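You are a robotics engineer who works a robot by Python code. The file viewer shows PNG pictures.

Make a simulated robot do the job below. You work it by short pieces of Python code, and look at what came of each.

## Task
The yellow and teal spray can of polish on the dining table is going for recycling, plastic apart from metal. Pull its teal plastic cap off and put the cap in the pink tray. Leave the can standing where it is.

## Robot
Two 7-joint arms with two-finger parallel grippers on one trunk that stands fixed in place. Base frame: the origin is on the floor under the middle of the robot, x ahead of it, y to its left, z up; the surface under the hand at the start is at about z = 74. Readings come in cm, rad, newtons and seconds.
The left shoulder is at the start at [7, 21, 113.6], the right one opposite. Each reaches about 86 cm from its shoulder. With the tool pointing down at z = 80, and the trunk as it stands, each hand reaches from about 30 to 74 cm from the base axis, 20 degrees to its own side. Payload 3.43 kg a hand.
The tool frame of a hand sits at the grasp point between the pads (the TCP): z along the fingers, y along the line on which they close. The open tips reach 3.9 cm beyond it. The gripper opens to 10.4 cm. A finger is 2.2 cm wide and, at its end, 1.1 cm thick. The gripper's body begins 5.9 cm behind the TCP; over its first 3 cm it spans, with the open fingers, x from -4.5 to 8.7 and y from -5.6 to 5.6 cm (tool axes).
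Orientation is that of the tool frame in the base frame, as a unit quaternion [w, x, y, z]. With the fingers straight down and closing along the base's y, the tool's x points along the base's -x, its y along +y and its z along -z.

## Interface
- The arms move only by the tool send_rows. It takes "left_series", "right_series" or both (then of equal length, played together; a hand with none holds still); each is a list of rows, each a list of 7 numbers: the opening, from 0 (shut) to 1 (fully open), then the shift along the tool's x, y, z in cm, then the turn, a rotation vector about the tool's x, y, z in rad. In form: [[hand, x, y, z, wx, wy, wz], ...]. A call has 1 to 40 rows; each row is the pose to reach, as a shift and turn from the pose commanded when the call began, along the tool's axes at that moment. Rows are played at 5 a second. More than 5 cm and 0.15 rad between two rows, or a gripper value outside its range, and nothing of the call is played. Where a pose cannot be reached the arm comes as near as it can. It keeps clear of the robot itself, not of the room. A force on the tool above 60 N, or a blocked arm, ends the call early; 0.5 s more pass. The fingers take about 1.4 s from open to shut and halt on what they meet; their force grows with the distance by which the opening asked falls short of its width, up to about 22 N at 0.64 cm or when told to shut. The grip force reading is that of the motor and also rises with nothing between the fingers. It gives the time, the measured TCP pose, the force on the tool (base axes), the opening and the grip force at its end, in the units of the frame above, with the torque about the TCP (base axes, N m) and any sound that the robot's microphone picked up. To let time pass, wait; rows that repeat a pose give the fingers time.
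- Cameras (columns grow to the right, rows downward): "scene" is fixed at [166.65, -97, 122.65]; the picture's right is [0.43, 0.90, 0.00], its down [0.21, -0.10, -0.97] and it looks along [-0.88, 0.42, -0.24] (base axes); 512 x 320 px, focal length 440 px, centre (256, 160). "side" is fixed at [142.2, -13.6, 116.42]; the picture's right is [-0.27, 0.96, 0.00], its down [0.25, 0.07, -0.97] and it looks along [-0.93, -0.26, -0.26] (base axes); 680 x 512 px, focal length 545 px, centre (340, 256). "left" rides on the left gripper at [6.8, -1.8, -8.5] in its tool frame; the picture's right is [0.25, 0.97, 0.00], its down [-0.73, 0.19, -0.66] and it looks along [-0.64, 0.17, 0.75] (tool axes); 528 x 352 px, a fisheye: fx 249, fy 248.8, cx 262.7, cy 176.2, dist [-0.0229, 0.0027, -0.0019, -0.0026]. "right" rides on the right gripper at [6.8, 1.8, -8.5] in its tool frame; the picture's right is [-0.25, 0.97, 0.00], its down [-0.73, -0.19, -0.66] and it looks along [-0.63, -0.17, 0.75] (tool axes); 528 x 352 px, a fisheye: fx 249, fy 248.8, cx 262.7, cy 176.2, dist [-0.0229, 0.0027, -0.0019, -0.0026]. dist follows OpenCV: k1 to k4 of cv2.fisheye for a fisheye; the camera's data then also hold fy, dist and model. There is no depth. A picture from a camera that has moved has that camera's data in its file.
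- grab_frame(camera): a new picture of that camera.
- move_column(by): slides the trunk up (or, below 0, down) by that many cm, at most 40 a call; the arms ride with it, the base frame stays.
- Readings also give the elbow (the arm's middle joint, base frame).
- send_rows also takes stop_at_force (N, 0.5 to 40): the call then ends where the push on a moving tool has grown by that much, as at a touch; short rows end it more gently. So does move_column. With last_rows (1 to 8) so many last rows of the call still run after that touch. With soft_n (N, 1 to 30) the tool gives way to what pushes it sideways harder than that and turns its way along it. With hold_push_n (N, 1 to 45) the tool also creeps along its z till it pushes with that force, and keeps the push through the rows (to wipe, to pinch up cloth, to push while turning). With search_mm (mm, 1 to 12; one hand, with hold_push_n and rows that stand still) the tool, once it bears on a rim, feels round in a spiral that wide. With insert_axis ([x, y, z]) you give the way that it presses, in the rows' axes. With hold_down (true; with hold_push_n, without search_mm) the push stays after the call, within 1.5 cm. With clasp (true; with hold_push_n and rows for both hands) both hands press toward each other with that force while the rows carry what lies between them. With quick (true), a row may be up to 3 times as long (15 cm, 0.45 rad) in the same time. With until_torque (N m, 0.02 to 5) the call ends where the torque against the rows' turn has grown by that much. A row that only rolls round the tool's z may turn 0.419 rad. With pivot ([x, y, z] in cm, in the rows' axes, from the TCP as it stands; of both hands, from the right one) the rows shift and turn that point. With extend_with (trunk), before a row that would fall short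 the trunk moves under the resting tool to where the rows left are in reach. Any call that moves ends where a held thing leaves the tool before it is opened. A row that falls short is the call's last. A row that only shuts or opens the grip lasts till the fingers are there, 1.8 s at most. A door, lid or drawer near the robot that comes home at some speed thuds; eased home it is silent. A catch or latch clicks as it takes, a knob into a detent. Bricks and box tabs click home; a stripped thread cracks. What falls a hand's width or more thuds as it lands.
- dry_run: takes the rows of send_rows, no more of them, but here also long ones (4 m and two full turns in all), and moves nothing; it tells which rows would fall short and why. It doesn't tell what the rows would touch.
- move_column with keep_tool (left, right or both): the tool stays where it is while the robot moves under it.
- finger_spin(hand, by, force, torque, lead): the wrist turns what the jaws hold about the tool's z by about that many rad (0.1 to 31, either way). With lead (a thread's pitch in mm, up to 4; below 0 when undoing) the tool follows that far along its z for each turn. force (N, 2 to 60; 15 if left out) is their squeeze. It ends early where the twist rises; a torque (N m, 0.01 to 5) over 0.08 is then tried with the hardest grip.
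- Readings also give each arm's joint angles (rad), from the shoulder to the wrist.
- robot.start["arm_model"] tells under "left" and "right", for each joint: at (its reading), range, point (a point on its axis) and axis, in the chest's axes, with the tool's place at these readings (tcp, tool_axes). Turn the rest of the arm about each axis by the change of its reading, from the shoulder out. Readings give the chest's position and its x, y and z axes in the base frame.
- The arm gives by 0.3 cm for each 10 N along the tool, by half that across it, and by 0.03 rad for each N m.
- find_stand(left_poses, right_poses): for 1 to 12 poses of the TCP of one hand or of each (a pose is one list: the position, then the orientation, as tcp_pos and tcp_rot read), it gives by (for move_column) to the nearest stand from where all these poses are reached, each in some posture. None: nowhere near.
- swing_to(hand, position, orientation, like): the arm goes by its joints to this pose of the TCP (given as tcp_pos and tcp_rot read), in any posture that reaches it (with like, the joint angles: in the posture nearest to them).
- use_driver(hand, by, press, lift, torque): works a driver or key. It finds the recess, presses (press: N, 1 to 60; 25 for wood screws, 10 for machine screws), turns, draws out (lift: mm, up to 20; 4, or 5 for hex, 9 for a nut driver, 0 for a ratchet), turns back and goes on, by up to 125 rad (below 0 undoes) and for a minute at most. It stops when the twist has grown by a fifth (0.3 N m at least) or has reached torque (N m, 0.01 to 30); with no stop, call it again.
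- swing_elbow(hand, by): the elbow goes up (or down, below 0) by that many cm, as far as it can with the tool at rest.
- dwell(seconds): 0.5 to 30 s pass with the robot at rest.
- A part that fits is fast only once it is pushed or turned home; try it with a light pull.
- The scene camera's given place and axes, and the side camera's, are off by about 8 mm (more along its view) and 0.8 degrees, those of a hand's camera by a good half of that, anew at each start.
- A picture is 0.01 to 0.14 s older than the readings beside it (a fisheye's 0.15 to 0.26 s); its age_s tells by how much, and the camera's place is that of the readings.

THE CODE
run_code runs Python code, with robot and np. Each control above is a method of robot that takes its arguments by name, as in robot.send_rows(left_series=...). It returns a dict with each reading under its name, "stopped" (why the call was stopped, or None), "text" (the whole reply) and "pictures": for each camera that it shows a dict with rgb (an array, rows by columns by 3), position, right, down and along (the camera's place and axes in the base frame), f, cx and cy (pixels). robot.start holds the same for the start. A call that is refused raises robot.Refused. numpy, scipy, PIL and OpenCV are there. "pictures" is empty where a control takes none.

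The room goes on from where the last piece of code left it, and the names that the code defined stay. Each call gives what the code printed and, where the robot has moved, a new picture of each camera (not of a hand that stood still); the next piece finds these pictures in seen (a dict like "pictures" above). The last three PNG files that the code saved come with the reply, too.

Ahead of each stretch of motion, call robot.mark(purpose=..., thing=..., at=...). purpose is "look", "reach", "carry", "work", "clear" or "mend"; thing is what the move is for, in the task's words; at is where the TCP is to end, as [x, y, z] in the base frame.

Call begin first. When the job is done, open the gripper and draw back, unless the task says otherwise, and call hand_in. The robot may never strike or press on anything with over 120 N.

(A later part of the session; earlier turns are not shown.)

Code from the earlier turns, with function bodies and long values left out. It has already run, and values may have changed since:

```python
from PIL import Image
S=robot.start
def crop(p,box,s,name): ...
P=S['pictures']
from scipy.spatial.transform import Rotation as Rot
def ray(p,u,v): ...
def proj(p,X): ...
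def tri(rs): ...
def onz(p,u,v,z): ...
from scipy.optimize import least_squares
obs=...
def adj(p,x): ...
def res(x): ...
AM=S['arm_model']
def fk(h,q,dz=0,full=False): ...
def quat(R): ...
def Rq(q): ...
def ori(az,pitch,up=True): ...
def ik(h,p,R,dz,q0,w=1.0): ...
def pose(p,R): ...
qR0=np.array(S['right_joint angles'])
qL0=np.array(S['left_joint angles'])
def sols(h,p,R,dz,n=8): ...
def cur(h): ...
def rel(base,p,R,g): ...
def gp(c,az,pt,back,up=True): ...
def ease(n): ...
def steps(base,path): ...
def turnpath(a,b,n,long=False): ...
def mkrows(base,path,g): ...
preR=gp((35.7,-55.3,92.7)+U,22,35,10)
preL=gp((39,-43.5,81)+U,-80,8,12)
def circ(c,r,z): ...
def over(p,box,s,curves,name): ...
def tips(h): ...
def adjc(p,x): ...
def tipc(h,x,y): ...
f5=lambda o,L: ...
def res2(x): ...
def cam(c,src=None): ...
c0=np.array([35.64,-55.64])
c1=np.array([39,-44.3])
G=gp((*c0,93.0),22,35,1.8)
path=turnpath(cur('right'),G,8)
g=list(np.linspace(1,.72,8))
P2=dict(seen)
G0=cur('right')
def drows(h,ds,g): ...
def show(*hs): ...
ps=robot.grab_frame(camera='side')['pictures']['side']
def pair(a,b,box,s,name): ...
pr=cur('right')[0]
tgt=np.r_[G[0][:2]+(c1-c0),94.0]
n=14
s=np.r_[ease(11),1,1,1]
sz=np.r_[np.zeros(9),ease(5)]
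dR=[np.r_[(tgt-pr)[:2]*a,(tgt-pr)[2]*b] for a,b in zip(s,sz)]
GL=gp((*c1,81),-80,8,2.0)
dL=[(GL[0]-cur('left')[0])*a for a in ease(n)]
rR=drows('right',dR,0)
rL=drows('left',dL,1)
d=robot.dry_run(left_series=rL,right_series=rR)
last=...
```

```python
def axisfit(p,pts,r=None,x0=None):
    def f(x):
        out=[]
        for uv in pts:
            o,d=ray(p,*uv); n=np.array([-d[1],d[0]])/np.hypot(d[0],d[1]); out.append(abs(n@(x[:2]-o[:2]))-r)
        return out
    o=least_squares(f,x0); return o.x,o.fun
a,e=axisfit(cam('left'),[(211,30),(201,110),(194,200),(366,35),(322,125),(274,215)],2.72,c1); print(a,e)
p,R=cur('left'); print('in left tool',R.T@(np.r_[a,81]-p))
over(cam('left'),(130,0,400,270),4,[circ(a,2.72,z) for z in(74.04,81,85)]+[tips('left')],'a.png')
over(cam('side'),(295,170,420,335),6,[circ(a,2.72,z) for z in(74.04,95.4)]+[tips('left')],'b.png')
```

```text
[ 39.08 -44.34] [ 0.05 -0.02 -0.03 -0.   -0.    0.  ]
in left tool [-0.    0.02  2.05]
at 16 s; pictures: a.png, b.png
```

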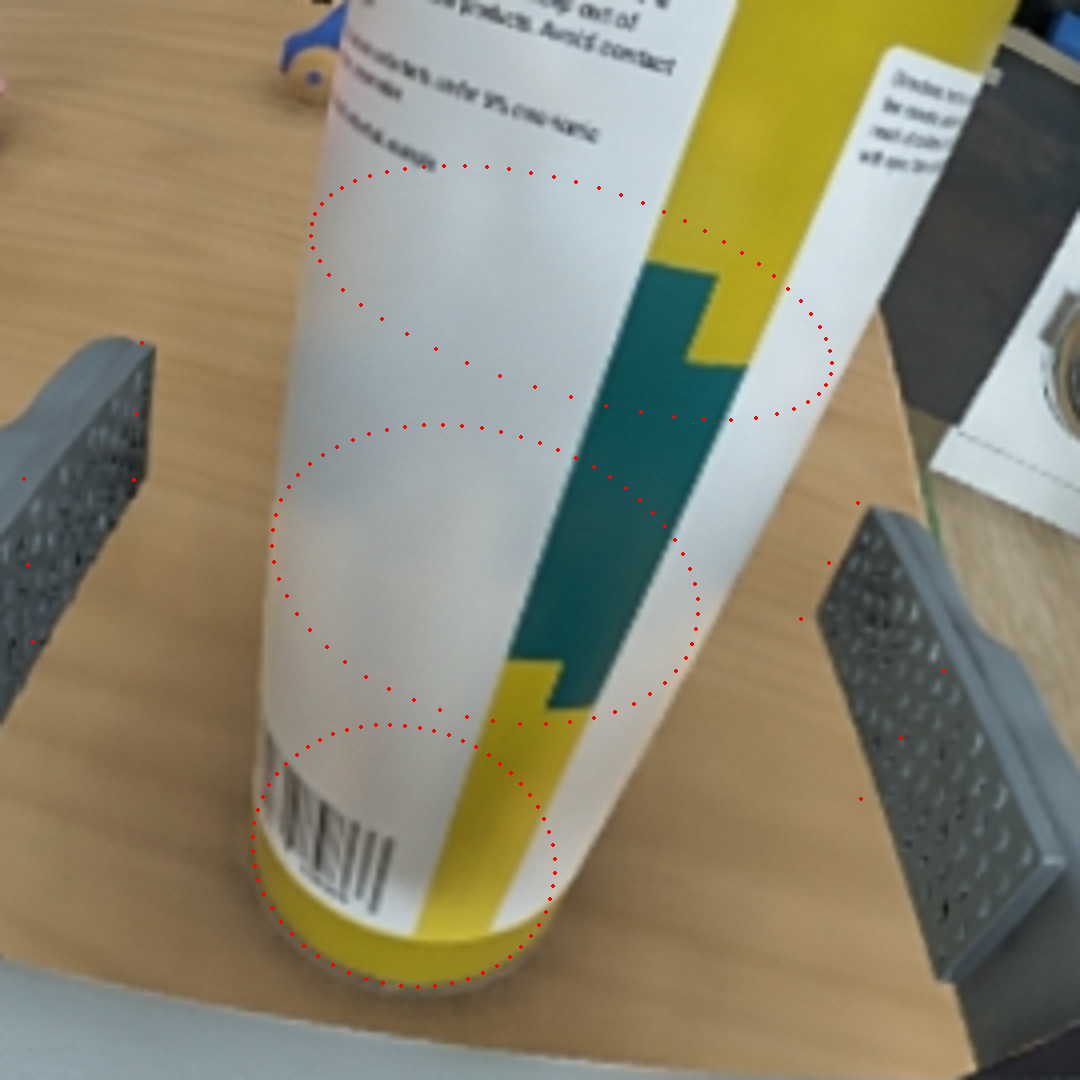

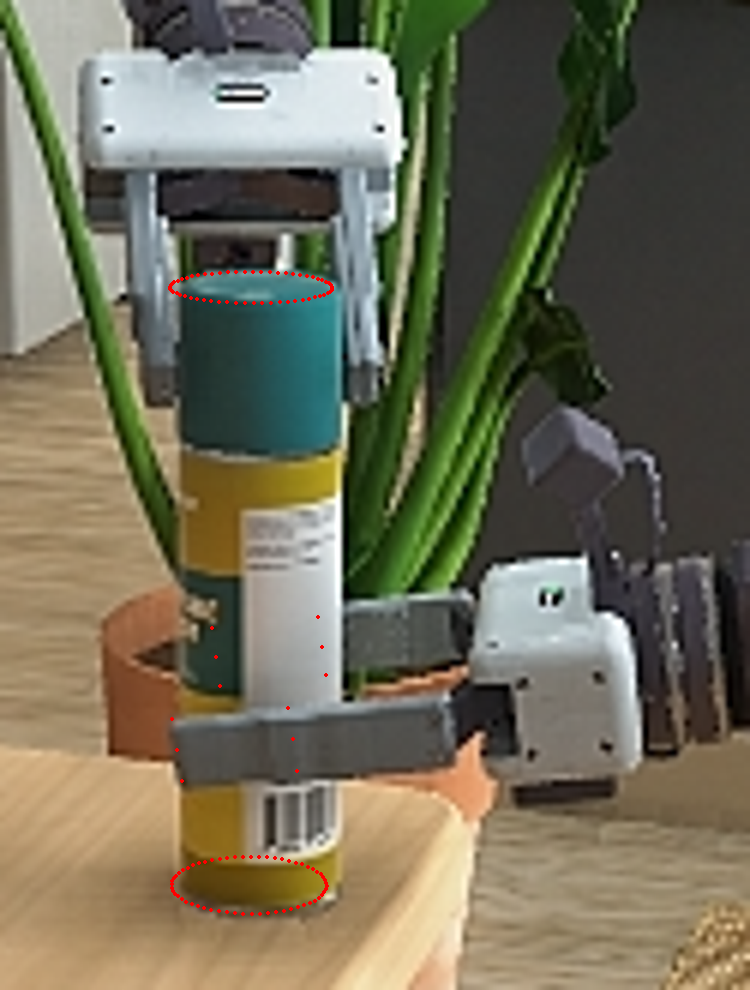

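```python
robot.mark(purpose='reach',thing='spray can body, to hold it',at=[float(a) for a in cur('left')[0]])
last=robot.send_rows(left_series=[[0,0,0,0,0,0,0]]); show('left','right')
G1=cur('right')
if not last['stopped'] and 5<last['left_grip_width']<6.2 and last['left_grasp_force']>18:
    robot.mark(purpose='work',thing='teal cap of the spray can',at=[float(a) for a in G1[0]+[0,0,2]])
    last=robot.send_rows(right_series=drows('right',[(0,0,z) for z in np.arange(1,9)*.25],0)); show('left','right')
    ps=robot.grab_frame(camera='side')['pictures']['side']
    pair(seen['side'],ps,(295,160,395,335),5,'a.png')
```

```text
t 17.9 stopped None chest [0.23, -0.34, 104.14]
left [38.79, -42.51, 81.22] [0.422, 0.579, -0.485, 0.502] [2.4, -0.6, 0.0] [-0.14, 0.04, 0.04] 5.67 21.6 [1.169, -0.337, -1.859, 1.309, 0.195, -0.297, -1.873]
right [37.63, -44.67, 93.99] [-0.087, 0.872, 0.167, 0.452] [-1.1, -0.1, -0.4] [0.1, 0.16, 0.03] 5.75 21.3 [1.306, 2.061, -1.208, 2.278, -0.609, 0.216, -1.508]
[]
t 19.8 stopped None chest [0.22, -0.34, 104.15]
left [38.79, -42.49, 81.21] [0.421, 0.578, -0.486, 0.503] [0.7, -1.2, -1.0] [-0.01, 0.0, -0.04] 5.67 21.5 [1.169, -0.337, -1.861, 1.307, 0.199, -0.291, -1.876]
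right [37.54, -44.64, 96.0] [-0.086, 0.871, 0.168, 0.454] [0.5, 0.6, -0.4] [0.04, -0.02, -0.01] 5.75 21.4 [1.323, 2.058, -1.129, 2.278, -0.674, 0.244, -1.466]
['heard: pop']
at 20 s; pictures: scene, right, left, side, a.png
```

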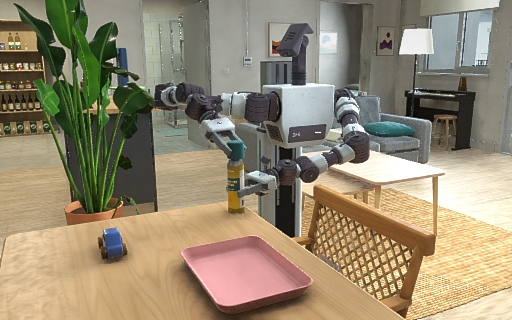

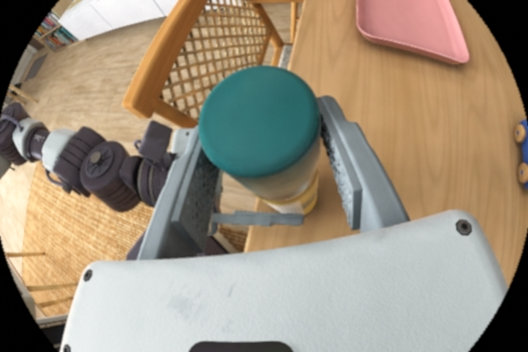

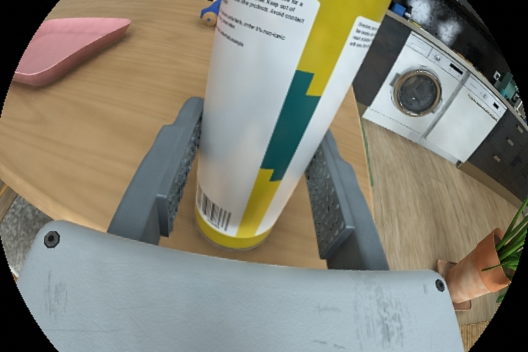

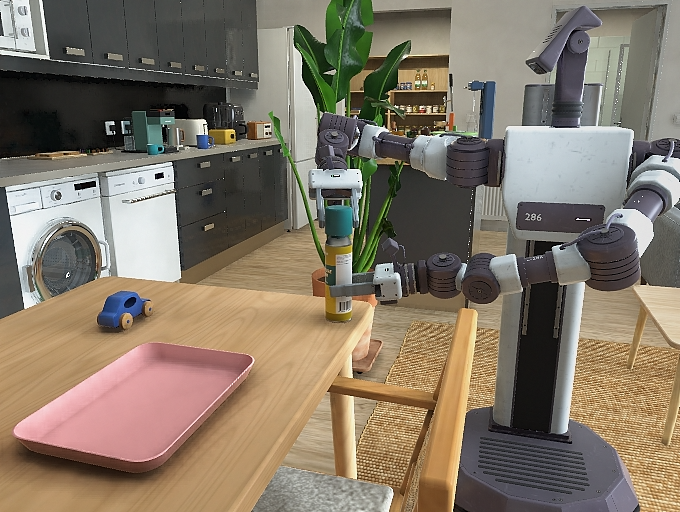

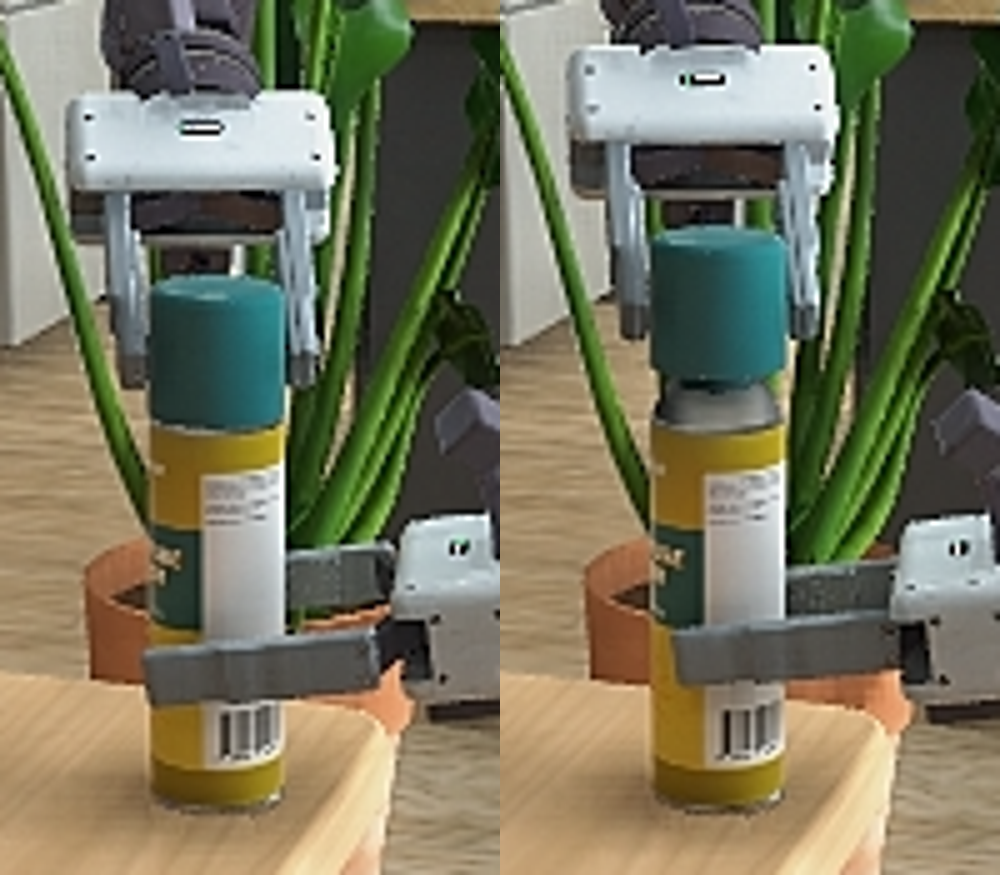

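```python
for n in 'ABCD': print(n,tri([ray(cam(c,P),*uv) for c,uv in obs[n].items()]))
print([onz(cam('right'),*uv,76.8) for uv in[(359,33),(467,62),(410,48)]])
from scipy.interpolate import PchipInterpolator
def spl(keys,back):
    K=np.array(keys,float); f=PchipInterpolator(K[:,0],K[:,1:])
    return [gp(v[:3],v[3],v[4],back) for v in f(np.arange(1,K[-1,0]+1))]
p,R=cur('right'); cc=p+1.8*R[:,2]
az0=np.degrees(np.arctan2(R[1,2],R[0,2])); pt0=-np.degrees(np.arcsin(R[2,2])); print(cc,az0,pt0,R[2,1])
for T in((74.5,-58.5),(76,-59.5),(77.5,-60)):
    path=spl([(0,*cc,az0,pt0),(2,*cc[:2],cc[2]+2,az0,pt0),(5,*cc[:2],cc[2]+5.5,az0,pt0),(7,cc[0]+3,cc[1]-1.2,cc[2]+6.5,az0-4,pt0),(10,cc[0]+12,cc[1]-5,cc[2]+5,az0-15,35),(16,T[0]-5,T[1]+2,88,-17,35),(20,*T,80.5,-22,35),(22,*T,78.5,-22,35)],1.8)
    print(T,steps(cur('right'),path),robot.dry_run(right_series=mkrows(cur('right'),path+[gp((*T,76.8),-22,35,1.8)],0))['text'],ik('right',*gp((*T,77.3),-22,35,1.8),-10,np.array([1.2,.9,-1.2,.9,-.5,-.5,-1.5])))
```

```text
A (array([ 67.02, -70.69,  75.83]), [0.88, 0.82, 0.15])
B (array([ 67.2 , -50.63,  76.12]), [0.91, 0.95, 0.16])
C (array([ 95.56, -50.7 ,  76.1 ]), [0.54, 0.54, 0.1])
D (array([ 95.2 , -71.04,  75.97]), [0.63, 0.37, 0.56])
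[array([ 66.58, -49.85,  76.8 ]), array([ 66.78, -70.4 ,  76.8 ]), array([ 65.58, -58.63,  76.8 ])]
[ 38.91 -44.1   94.97] 21.64353594885177 34.969264214095006 0.002730970424150103
(74.5, -58.5) (np.float64(4.34719045127595), 0.08038830517747239) every row is in reach (array([ 1.23,  0.91, -1.25,  0.86, -0.49, -0.34, -1.56]), np.float64(5.538122932602071e-06), np.float64(0.8267836364182269))
(76, -59.5) (np.float64(4.6915591888466315), 0.08038830517747239) every row is in reach (array([ 1.28,  0.84, -1.3 ,  0.67, -0.47, -0.24, -1.6 ]), np.float64(2.4618021602378693e-05), np.float64(0.6389143364012476))
(77.5, -60) (np.float64(5.009796490534161), 0.08038830517747239) every row is in reach (array([ 1.37,  0.72, -1.52,  0.43, -0.44, -0.07, -1.51]), np.float64(0.0007662424387321285), np.float64(0.3973874666272288))
at 20 s; pictures: scene, side
```

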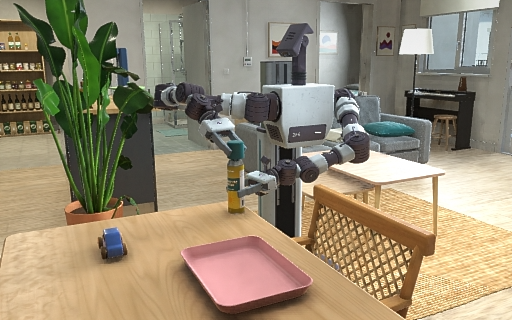

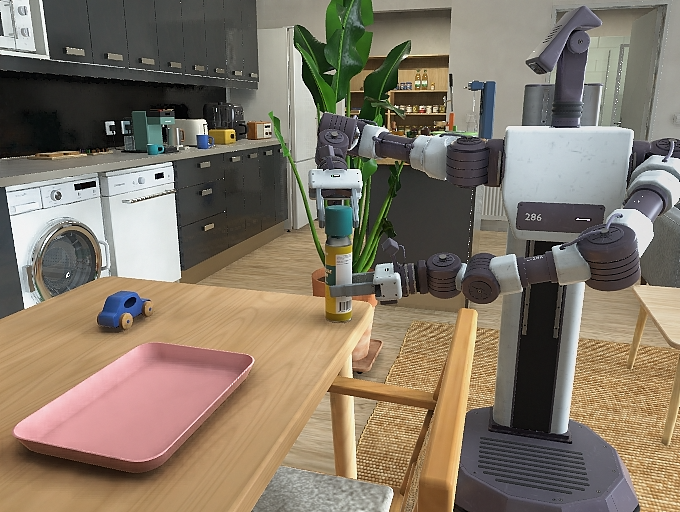

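```python
def jac(h,q,dz):
    p,R=fk(h,q,dz); J=np.zeros((6,7))
    for i in range(7):
        d=np.zeros(7); d[i]=1e-5; p2,R2=fk(h,q+d,dz)
        J[:,i]=np.r_[(p2-p)/100,Rot.from_matrix(R2@R.T).as_rotvec()]/1e-5
    return p,R,J
def follow(h,q,path,dz,sub=2):
    q=np.array(q,float); out=[]; rg=np.array(AM[h]['range'])
    for pt,Rt in path:
        for k in range(sub+2):
            p,R,J=jac(h,q,dz); e=np.r_[(pt-[.4,-.3,.2]-p)/100,Rot.from_matrix(Rt@R.T).as_rotvec()]*(1/(sub-k) if k<sub else 1)
            q=np.clip(q+J.T@np.linalg.solve(J@J.T+1e-5*np.eye(6),e),rg[:,0],rg[:,1])
        out.append(q.copy())
    return out
st=lambda h:(np.array(S[h+'_tcp_pos']),Rq(S[h+'_tcp_rot']))
print(follow('right',qR0,turnpath(st('right'),preR,31,True),0)[-1],[1.243, 2.274, -1.178, 1.855, -0.695, 0.763, -1.843])
print(follow('left',qL0,turnpath(st('left'),preL,31),0)[-1],[1.216, -0.044, -1.895, 1.773, 0.274, -0.45, -1.963])
qn=np.array(last['right_joint angles'])
print(follow('right',[1.265, 2.128, -1.23, 1.897, -0.641, 0.574, -1.778],turnpath((G[0]+[0,0,1.1],G[1]),cur('right'),10),-10)[-1],qn)
def clear(q,dz,c=c1):
    p,R,pts=fk('right',q,dz,True); best=(99,)
    for i,(a,b) in enumerate(((pts[2],pts[3]),(pts[3],pts[4]),(pts[4],pts[5]))):
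        for t in np.linspace(0,1,20):
            x=a+(b-a)*t; r=np.hypot(*(x[:2]-c))
            d=min(np.hypot(max(r-2.8,0),max(x[2]-90.5,0)),np.hypot(max(r-1.3,0),max(x[2]-95,0)))
            if d<best[0]: best=(round(float(d),1),i,x)
    return best
T=(74.5,-58.5)
path=spl([(0,*cc,az0,pt0),(2,*cc[:2],cc[2]+2,az0,pt0),(5,*cc[:2],cc[2]+5.5,az0,pt0),(7,cc[0]+3,cc[1]-1.2,cc[2]+6.5,az0-4,pt0),(10,cc[0]+12,cc[1]-5,cc[2]+5,az0-15,35),(16,T[0]-5,T[1]+2,88,-17,35),(20,*T,80.5,-22,35),(22,*T,77.3,-22,35)],1.8)
for q in follow('right',qn,path,-10)[1::2]: print(q,fk('right',q,-10,True)[2][3],clear(q,-10))
```

```text
[ 1.25  2.26 -1.17  1.84 -0.72  0.77 -1.85] [1.243, 2.274, -1.178, 1.855, -0.695, 0.763, -1.843]
[ 1.23 -0.05 -1.9   1.78  0.28 -0.46 -1.94] [1.216, -0.044, -1.895, 1.773, 0.274, -0.45, -1.963]
[ 1.3   2.06 -1.12  2.28 -0.66  0.25 -1.46] [ 1.32  2.06 -1.13  2.28 -0.67  0.24 -1.47]
[ 1.31  2.05 -1.03  2.27 -0.73  0.29 -1.42] [ -6.44 -53.64 108.81] (22.0, 2, array([ 21.94, -50.37, 109.24]))
[ 1.29  2.04 -0.92  2.24 -0.79  0.34 -1.37] [ -6.06 -53.72 109.29] (23.7, 2, array([ 21.94, -50.37, 111.76]))
[ 1.26  2.   -0.82  2.21 -0.85  0.34 -1.33] [ -4.76 -54.14 109.63] (24.4, 2, array([ 22.8 , -50.37, 113.41]))
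[ 1.17  1.87 -0.71  2.12 -0.93  0.2  -1.29] [ -0.1  -55.5  109.19] (22.3, 2, array([ 26.78, -50.52, 113.52]))
[ 1.08  1.64 -0.58  1.96 -1.09 -0.01 -1.3 ] [  7.2  -56.51 106.39] (18.9, 2, array([ 32.81, -50.86, 112.25]))
[ 1.09  1.41 -0.57  1.76 -1.17 -0.26 -1.35] [ 14.42 -55.78 102.61] (15.3, 2, array([ 39.46, -50.89, 109.33]))
[ 1.09  1.22 -0.64  1.51 -1.07 -0.47 -1.46] [ 20.3  -53.71  99.51] (13.1, 2, array([ 46.6 , -50.84, 104.76]))
[ 1.1   1.08 -0.7   1.28 -0.89 -0.56 -1.6 ] [ 24.34 -51.36  97.3 ] (9.4, 1, array([ 35.63, -52.38, 100.75]))
[ 1.1   0.97 -0.76  1.07 -0.73 -0.56 -1.72] [ 27.27 -49.12  95.88] (6.1, 1, array([ 37.62, -51.  ,  97.64]))
[ 1.09  0.9  -0.8   0.93 -0.6  -0.51 -1.8 ] [ 28.89 -47.47  94.63] (4.1, 1, array([ 38.1 , -49.67,  95.15]))
[ 1.04  0.88 -0.82  0.89 -0.53 -0.47 -1.82] [ 28.91 -46.95  93.26] (3.4, 1, array([ 38.11, -49.24,  93.05]))
at 20 s; pictures: none, as the robot has not moved
```

```python
def swivel(q,dz,sign,n=40,step=.06):
    q=np.array(q,float); p0,R0=fk('right',q,dz); out=[]; prev=None; rg=np.array(AM['right']['range'])
    for k in range(n):
        p,R,J=jac('right',q,dz); v=np.linalg.svd(J)[2][-1]
        if prev is None:
            if (fk('right',q+1e-3*v,dz,True)[2][3][2]-fk('right',q,dz,True)[2][3][2])*sign<0: v=-v
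        elif v@prev<0: v=-v
        prev=v; q=q+step*v
        for _ in range(2):
            p,R,J=jac('right',q,dz); q=q+np.linalg.pinv(J)@np.r_[(p0-p)/100,Rot.from_matrix(R0@R.T).as_rotvec()]
        if (q<rg[:,0]).any() or (q>rg[:,1]).any(): break
        out.append(q.copy())
    return out
def mk(T,az,zf=77.3):
    return spl([(0,*cc,az0,pt0),(2,*cc[:2],cc[2]+2,az0,pt0),(5,*cc[:2],cc[2]+5.5,az0,pt0),(7,cc[0]+3,cc[1]-1.2,cc[2]+6.5,az0+(az-az0)*.1,pt0),(10,cc[0]+12,cc[1]-5,cc[2]+5,az0+(az-az0)*.35,35),(16,T[0]-5,T[1]+2,88,az0+(az-az0)*.88,35),(20,*T,80.5,az,35),(22,*T,zf,az,35)],1.8)
for T in((72.5,-56),(72.5,-60),(72.5,-65),(74.5,-58.5)):
  for az in(-45,-30,-15,0):
    path=mk(T,az); q=follow('right',qn,path,-10)[-1]
    sw=swivel(q,-10,1); b=max(sw,key=lambda q:clear(q,-10)[0]) if sw else q
    print(T,az,'err',round(np.linalg.norm(fk('right',q,-10)[0]+[.4,-.3,.2]-path[-1][0]),2),q,clear(q,-10)[0],'| best',b,clear(b,-10)[0],fk('right',b,-10,True)[2][3])
crop(seen['side'],(300,100,680,340),4,'a.png')
crop(seen['scene'],(140,60,390,230),6,'b.png')
```

```text
(72.5, -56) -45 err 0.0 [ 1.1   0.83 -0.99  1.05 -0.57 -0.96 -1.36] 0.0 | best [ 1.77  0.63 -2.55  1.04 -0.63 -0.39 -0.23] 9.2 [ 36.54 -40.42 107.01]
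(72.5, -56) -30 err 0.0 [ 1.    0.92 -0.86  1.13 -0.53 -0.73 -1.59] 2.5 | best [ 1.81  0.78 -2.56  1.16 -0.34 -0.37 -0.56] 6.8 [ 33.   -44.91 107.45]
(72.5, -56) -15 err 0.0 [ 0.96  0.97 -0.8   1.08 -0.57 -0.43 -1.78] 4.6 | best [ 1.79  0.9  -2.54  1.14 -0.11 -0.17 -0.87] 6.2 [ 30.23 -47.75 106.34]
(72.5, -56) 0 err 0.0 [ 1.02  0.97 -0.79  0.89 -0.67 -0.1  -2.03] 6.6 | best [ 1.32  1.04 -1.53  0.96 -0.4   0.07 -1.62] 7.4 [ 26.68 -50.17  98.74]
(72.5, -60) -45 err 0.0 [ 1.09  0.83 -0.93  0.94 -0.49 -0.87 -1.5 ] 1.1 | best [ 1.73  0.66 -2.56  0.92 -0.55 -0.31 -0.31] 7.7 [ 35.91 -41.51 105.85]
(72.5, -60) -30 err 0.0 [ 1.01  0.92 -0.83  0.99 -0.51 -0.62 -1.69] 3.6 | best [ 1.76  0.82 -2.55  1.03 -0.28 -0.26 -0.63] 6.4 [ 32.4  -45.71 106.13]
(72.5, -60) -15 err 0.0 [ 1.01  0.96 -0.79  0.9  -0.58 -0.31 -1.89] 5.9 | best [ 1.58  0.99 -2.11  0.97 -0.23 -0.07 -1.15] 6.9 [ 28.53 -49.23 102.41]
(72.5, -60) 0 err 0.0 [ 1.14  0.91 -0.83  0.58 -0.72  0.05 -2.19] 6.8 | best [ 1.42  1.   -1.79  0.75 -0.28  0.28 -1.52] 7.8 [ 28.28 -49.17  99.7 ]
(72.5, -65) -45 err 0.0 [ 1.11  0.81 -0.88  0.73 -0.42 -0.72 -1.68] 2.0 | best [ 1.65  0.68 -2.56  0.72 -0.46 -0.17 -0.4 ] 5.9 [ 35.61 -42.03 103.55]
(72.5, -65) -30 err 0.0 [ 1.07  0.89 -0.8   0.75 -0.49 -0.47 -1.84] 4.7 | best [ 1.68  0.82 -2.56  0.81 -0.2  -0.09 -0.65] 6.1 [ 32.5  -45.72 104.07]
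(72.5, -65) -15 err 0.0 [ 1.14  0.89 -0.81  0.54 -0.6  -0.13 -2.08] 6.3 | best [ 1.39  0.95 -1.71  0.66 -0.34  0.1  -1.44] 6.9 [ 29.36 -48.22  99.09]
(72.5, -65) 0 err 0.61 [ 1.37  0.86 -2.02  0.32 -0.08  0.6  -1.33] 5.1 | best [ 1.38  0.86 -2.09  0.33 -0.01  0.6  -1.25] 5.2 [ 31.34 -46.1   97.41]
(74.5, -58.5) -45 err 0.0 [ 1.14  0.76 -0.97  0.84 -0.46 -0.85 -1.52] 0.0 | best [ 1.68  0.6  -2.52  0.81 -0.57 -0.27 -0.32] 8.2 [ 37.32 -39.45 104.6 ]
(74.5, -58.5) -30 err 0.0 [ 1.06  0.85 -0.85  0.92 -0.49 -0.63 -1.72] 2.3 | best [ 1.73  0.74 -2.55  0.95 -0.3  -0.23 -0.58] 6.5 [ 34.18 -43.79 105.61]
(74.5, -58.5) -15 err 0.0 [ 1.05  0.89 -0.8   0.83 -0.57 -0.33 -1.92] 4.3 | best [ 1.7   0.84 -2.52  0.92 -0.08 -0.03 -0.85] 6.0 [ 31.87 -46.35 104.51]
(74.5, -58.5) 0 err 0.0 [ 1.2   0.84 -0.86  0.47 -0.71  0.06 -2.23] 4.1 | best [ 1.5   0.91 -2.1   0.7  -0.11  0.31 -1.29] 5.9 [ 30.54 -47.43 100.59]
at 20 s; pictures: a.png, b.png
```

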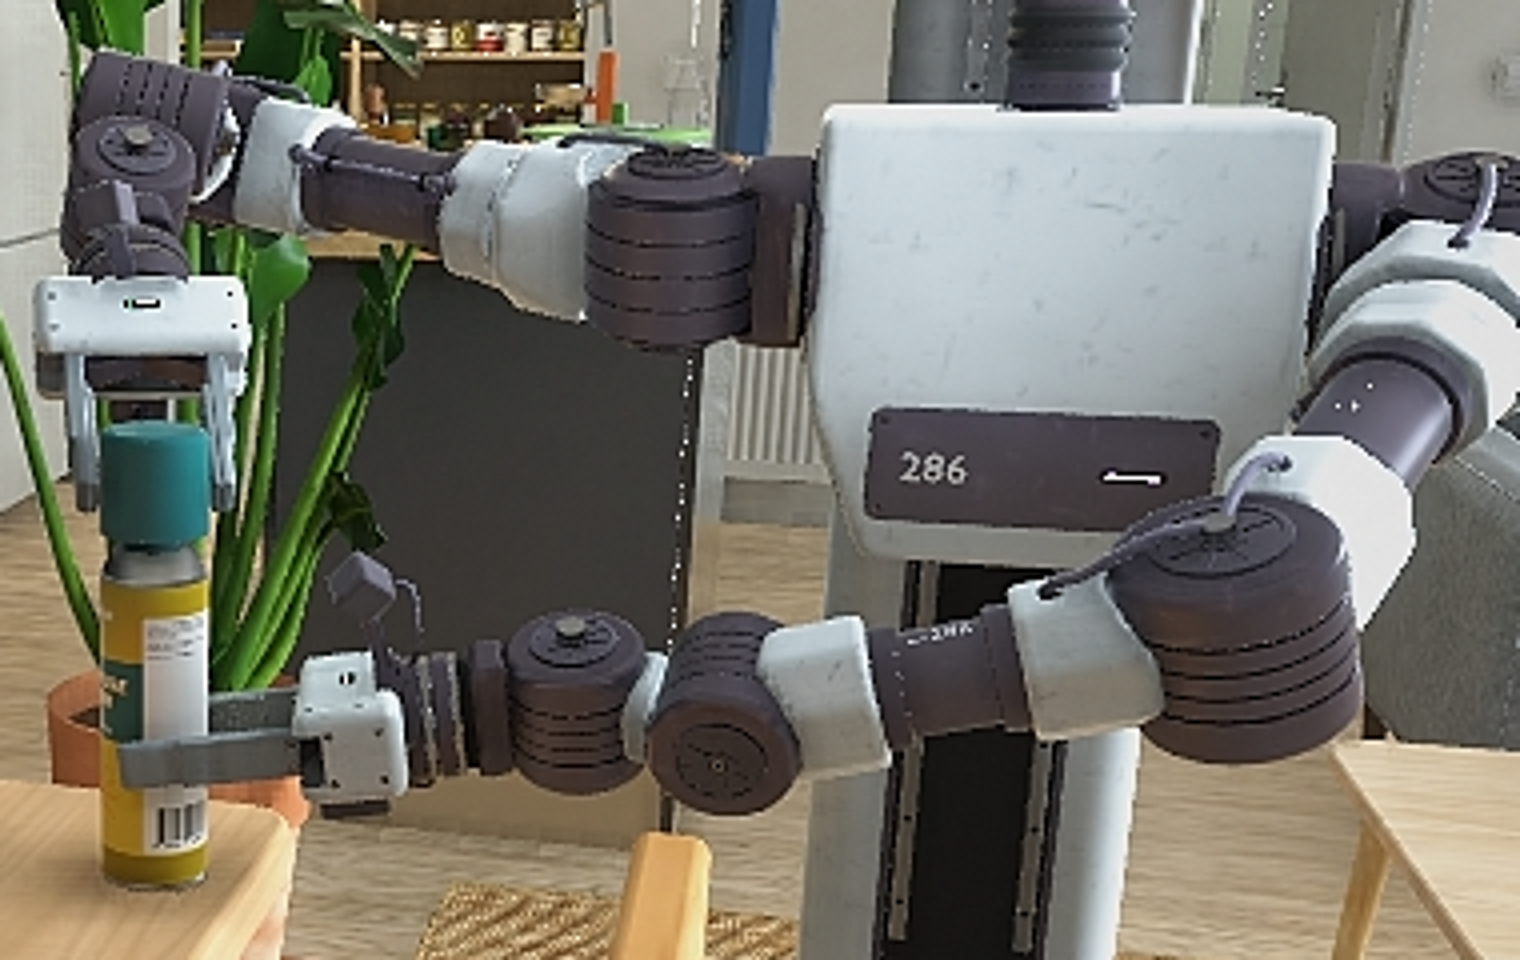

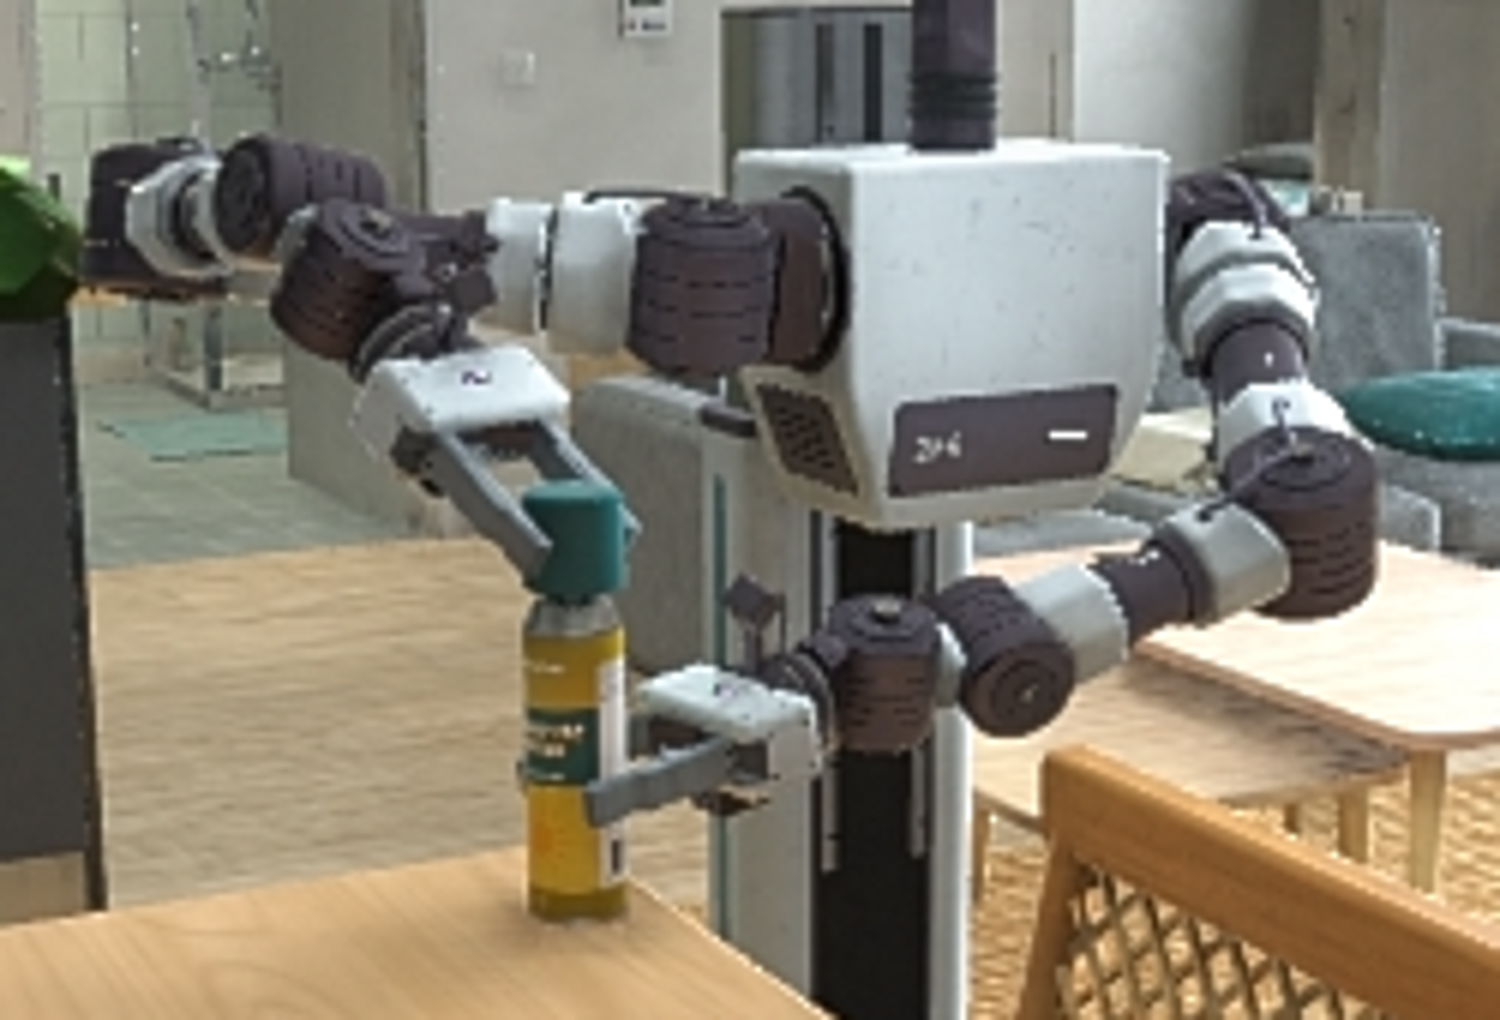

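```python
T=(74.5,-59); azT=-20
path=spl([(0,*cc,az0,pt0),(2,*cc[:2],cc[2]+2,az0,pt0),(5,*cc[:2],cc[2]+5.5,az0,pt0),(7,cc[0]+2.5,cc[1]-1.2,cc[2]+6.5,az0-3,pt0),(11,cc[0]+13,cc[1]-6,cc[2]+5,az0-15,35),(18,T[0]-4.5,T[1]+1.5,88,azT+5,35),(22,*T,80.5,azT,35),(24,*T,78.6,azT,35)],1.8)
n=len(path); L1=cur('left'); bk=-np.array([np.cos(np.radians(-80)),np.sin(np.radians(-80))])
sh=np.r_[np.zeros(9),ease(9),np.ones(n-18)]; sv=np.r_[np.zeros(7),ease(3),np.ones(n-10)]
dL=[np.r_[bk*11*a,1.2*b] for a,b in zip(sh,sv)]
cl=[clear(q,-10,c1+d[:2])[0] for q,d in zip(follow('right',qn,path,-10),dL)]; print(cl,steps(cur('right'),path))
rR=mkrows(cur('right'),path,0); rL=drows('left',dL,0)
d=robot.dry_run(left_series=rL,right_series=rR); print(d['text'])
if 'every row' in d['text'] and min(cl)>11:
    robot.mark(purpose='carry',thing='teal cap, to the pink tray',at=[float(a) for a in path[-1][0]-[0,0,1.2]])
    last=robot.send_rows(left_series=rL,right_series=rR); show('left','right'); print(path[-1][0],last['right_elbow'])
```

```text
[21.4, 22.0, 22.8, 23.7, 24.4, 24.5, 23.9, 22.9, 21.5, 20.2, 19.5, 19.0, 18.8, 19.0, 19.8, 20.5, 19.9, 18.9, 17.6, 16.0, 14.5, 13.7, 13.4, 13.2] (np.float64(3.6258318585134366), 0.061852575209055634)
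every row is in reach
t 25.0 stopped None chest [0.45, -0.47, 104.16]
left [36.82, -31.64, 82.44] [0.421, 0.578, -0.485, 0.503] [0.0, -0.6, -1.8] [0.03, -0.03, 0.01] 5.67 22.0 [1.218, -0.044, -1.901, 1.785, 0.281, -0.463, -1.967]
right [73.15, -58.65, 79.47] [0.082, 0.874, -0.154, 0.453] [0.6, 0.8, -1.0] [0.03, 0.0, 0.0] 5.75 21.9 [1.075, 0.899, -0.82, 0.873, -0.562, -0.428, -1.848]
[]
[ 73.11 -58.5   79.63] [29.12, -47.33, 94.07]
at 25 s; pictures: scene, right, left, side
```

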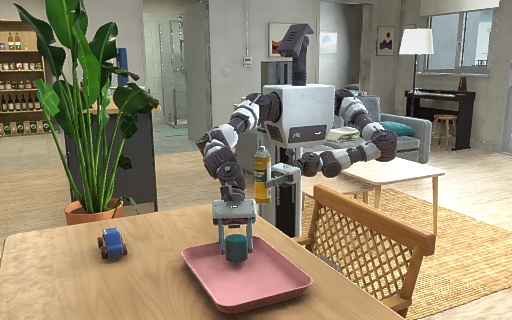

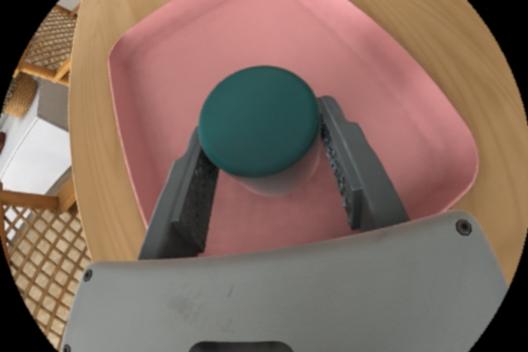

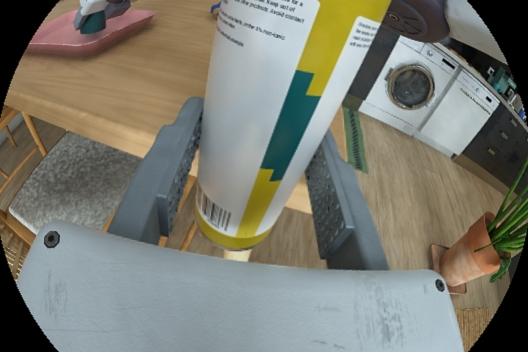

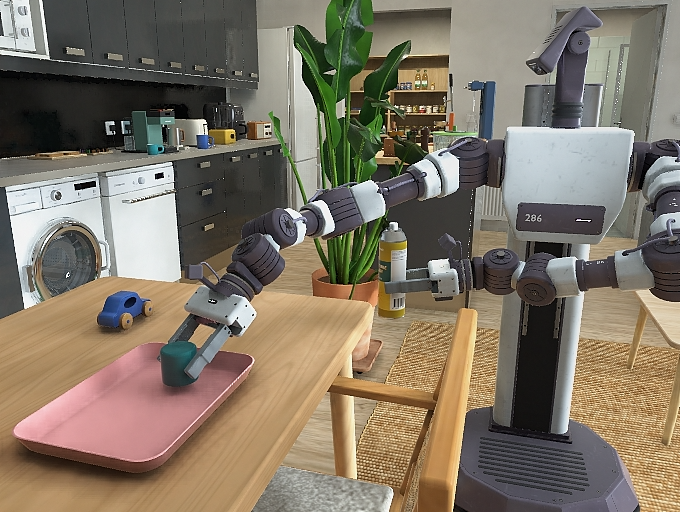

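```python
last=robot.send_rows(right_series=drows('right',[(0,0,-z) for z in (.35,.65,.85,1.0,1.15,1.3,1.45,1.6,1.75)],0),stop_at_force=2.5); show('left','right')
```

```text
t 27.6 stopped stopped in row 9 (right hand): the force on the tool changed by as much as was asked; the commanded pose now lies on the row's line, as far along as the tool got chest [0.44, -0.45, 104.16]
left [36.82, -31.64, 82.43] [0.421, 0.578, -0.486, 0.503] [-0.4, -0.4, -1.6] [-0.01, -0.04, 0.0] 5.67 21.3 [1.218, -0.044, -1.901, 1.785, 0.281, -0.463, -1.967]
right [73.23, -58.61, 78.15] [0.082, 0.874, -0.154, 0.454] [1.6, 0.3, 1.9] [-0.02, -0.03, 0.02] 5.75 22.0 [1.054, 0.888, -0.831, 0.853, -0.527, -0.408, -1.855]
["stopped in row 9 (right hand): the force on the tool changed by as much as was asked; the commanded pose now lies on the row's line, as far along as the tool got"]
at 28 s; pictures: scene, right, side
```

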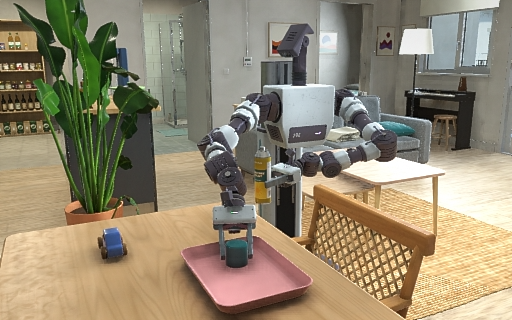

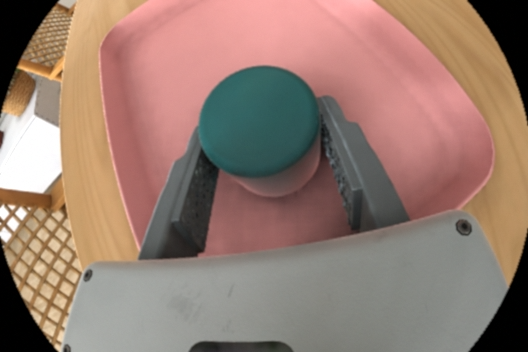

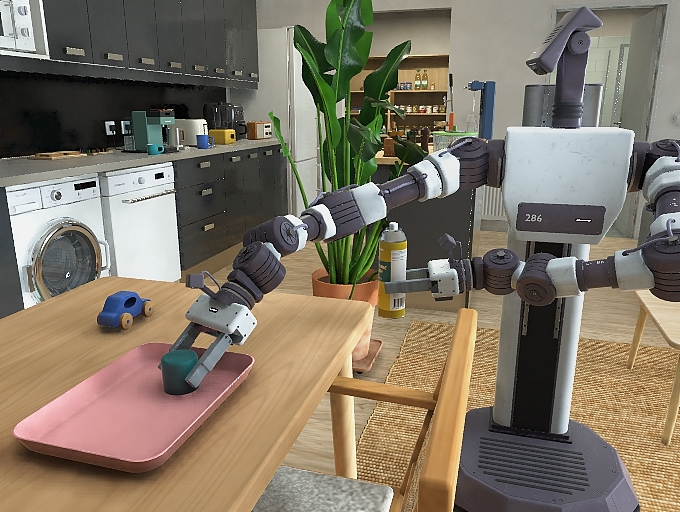

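```python
p,R=cur('right'); ct=p+1.8*R[:,2]; azt=np.degrees(np.arctan2(R[1,2],R[0,2]))
azB=28; pc=gp((39.08,-44.2,84.5),azB,35,10.5-1.8)[0]
path=spl([(0,*ct,azt,35),(2,*(ct-R[:,2]*1.8+[0,0,.6]),azt,35),(4,*(ct-R[:,2]*6+[0,0,1.8]),azt+1,35),(11,50,-56,88,0,35),(17,34.5,-52,89.5,azB-5,35),(21,*pc,azB,35)],1.8)
path+= [path[-1]]*3; n=len(path)
dl=L1[0]-cur('left')[0]
sh=np.r_[np.zeros(12),ease(9),np.ones(n-21)]; sv=np.r_[np.zeros(n-5),ease(5)]
dL=[np.r_[-bk*11*a,-1.25*b] for a,b in zip(sh,sv)]
hp=np.array([[x,y,z] for x in(-1.1,1.1) for y in(-6.8,-4.4,4.4,6.8) for z in(3.9,0,-5)]+[[x,y,z] for x in(-4.5,4) for y in(-5.6,0,5.6) for z in(-5.9,-12)])
cans=[c1+bk*11+d[:2] for d in dL]
qs=follow('right',last['right_joint angles'],path,-10)
cl=[clear(q,-10,c)[0] for q,c in zip(qs,cans)]
ch=[round(float(np.min(np.linalg.norm((pp+hp@RR.T)[:,:2]-c,axis=1))-2.85),1) for (pp,RR),c in zip(path,cans)]
print(cl,ch,steps(cur('right'),path),qs[-1],dl,dL[-1])
rR=mkrows(cur('right'),path,.85); rL=drows('left',dL,0)
d=robot.dry_run(left_series=rL,right_series=rR); print(d['text'])
if 'every row' in d['text'] and min(cl)>11 and min(ch)>2.5:
    robot.mark(purpose='clear',thing='teal cap in the pink tray',at=[float(a) for a in p])
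    last=robot.send_rows(right_series=[[.85,0,0,0,0,0,0]]); show('right')
    if last['right_grip_width']>8:
        robot.mark(purpose='reach',thing='spray can, to stand it back in its place',at=[float(a) for a in path[-1][0]])
        last=robot.send_rows(left_series=rL,right_series=rR); show('left','right')
```

```text
[13.3, 14.3, 15.6, 17.0, 18.4, 19.3, 18.9, 19.1, 19.8, 20.9, 22.2, 23.8, 25.4, 26.6, 27.3, 27.8, 27.5, 26.8, 26.0, 25.3, 24.7, 24.7, 24.7, 24.7] [27.3, 26.4, 24.9, 23.0, 21.0, 18.8, 16.7, 15.0, 14.0, 13.7, 14.1, 13.3, 12.3, 10.0, 7.1, 5.0, 3.8, 3.1, 2.9, 3.1, 3.5, 3.5, 3.5, 3.5] (np.float64(3.2453871862635424), 0.07912335184017032) [ 0.78  2.28 -1.39  2.18  0.03  0.49 -1.73] [  1.97 -10.85  -1.22] [  1.91 -10.83  -1.25]
every row is in reach
t 28.6 stopped None chest [0.45, -0.47, 104.16]
right [73.22, -58.56, 78.1] [0.081, 0.874, -0.153, 0.454] [-0.2, -0.6, -1.2] [0.01, -0.01, -0.01] 8.82 0.1 [1.052, 0.888, -0.831, 0.855, -0.529, -0.41, -1.854]
[]
t 34.1 stopped None chest [0.09, -0.45, 104.07]
left [38.64, -42.41, 81.41] [0.421, 0.577, -0.485, 0.504] [-0.8, -0.9, 2.5] [0.04, -0.02, -0.04] 5.67 21.5 [1.169, -0.335, -1.855, 1.314, 0.195, -0.295, -1.878]
right [31.45, -48.39, 90.31] [-0.11, 0.861, 0.214, 0.449] [0.1, -0.4, -0.3] [-0.01, -0.01, 0.01] 8.82 0.1 [0.798, 2.272, -1.391, 2.175, 0.019, 0.482, -1.742]
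[]
at 34 s; pictures: scene, right, left, side
```

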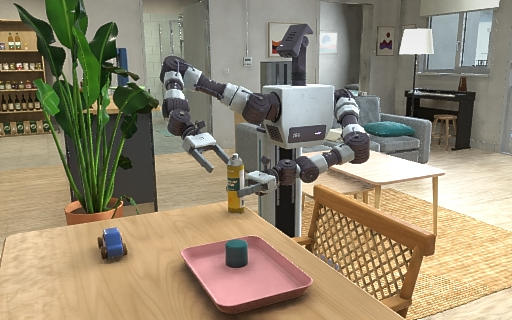

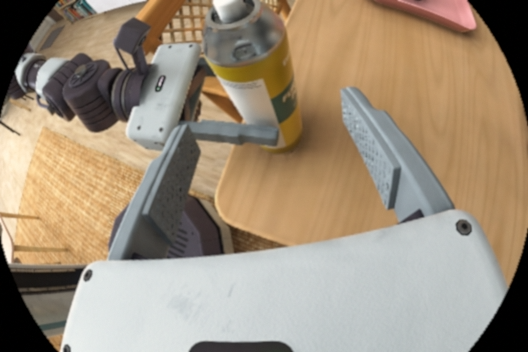

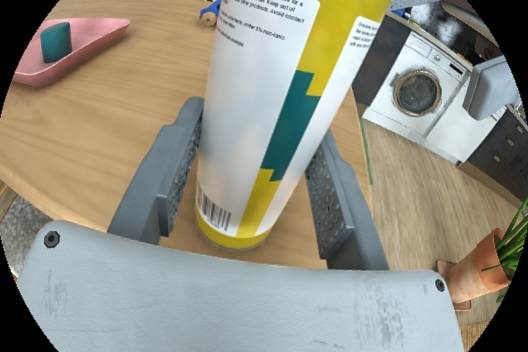

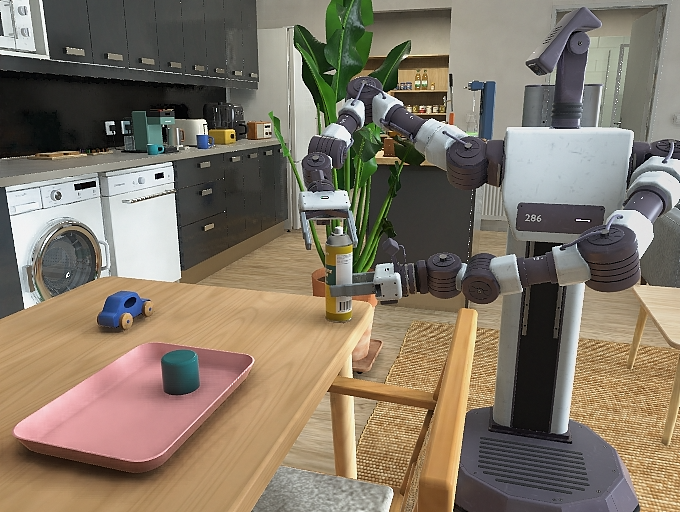

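```python
cg=np.array([38.95,-44.15])
over(cam('right'),(160,0,360,170),6,[circ(cg,2.75,z) for z in(74.04,84,89.8)]+[tips('right')],'a.png')
pair(P['side'],seen['side'],(265,195,385,335),5,'b.png')
```

```text
at 34 s; pictures: a.png, b.png
```

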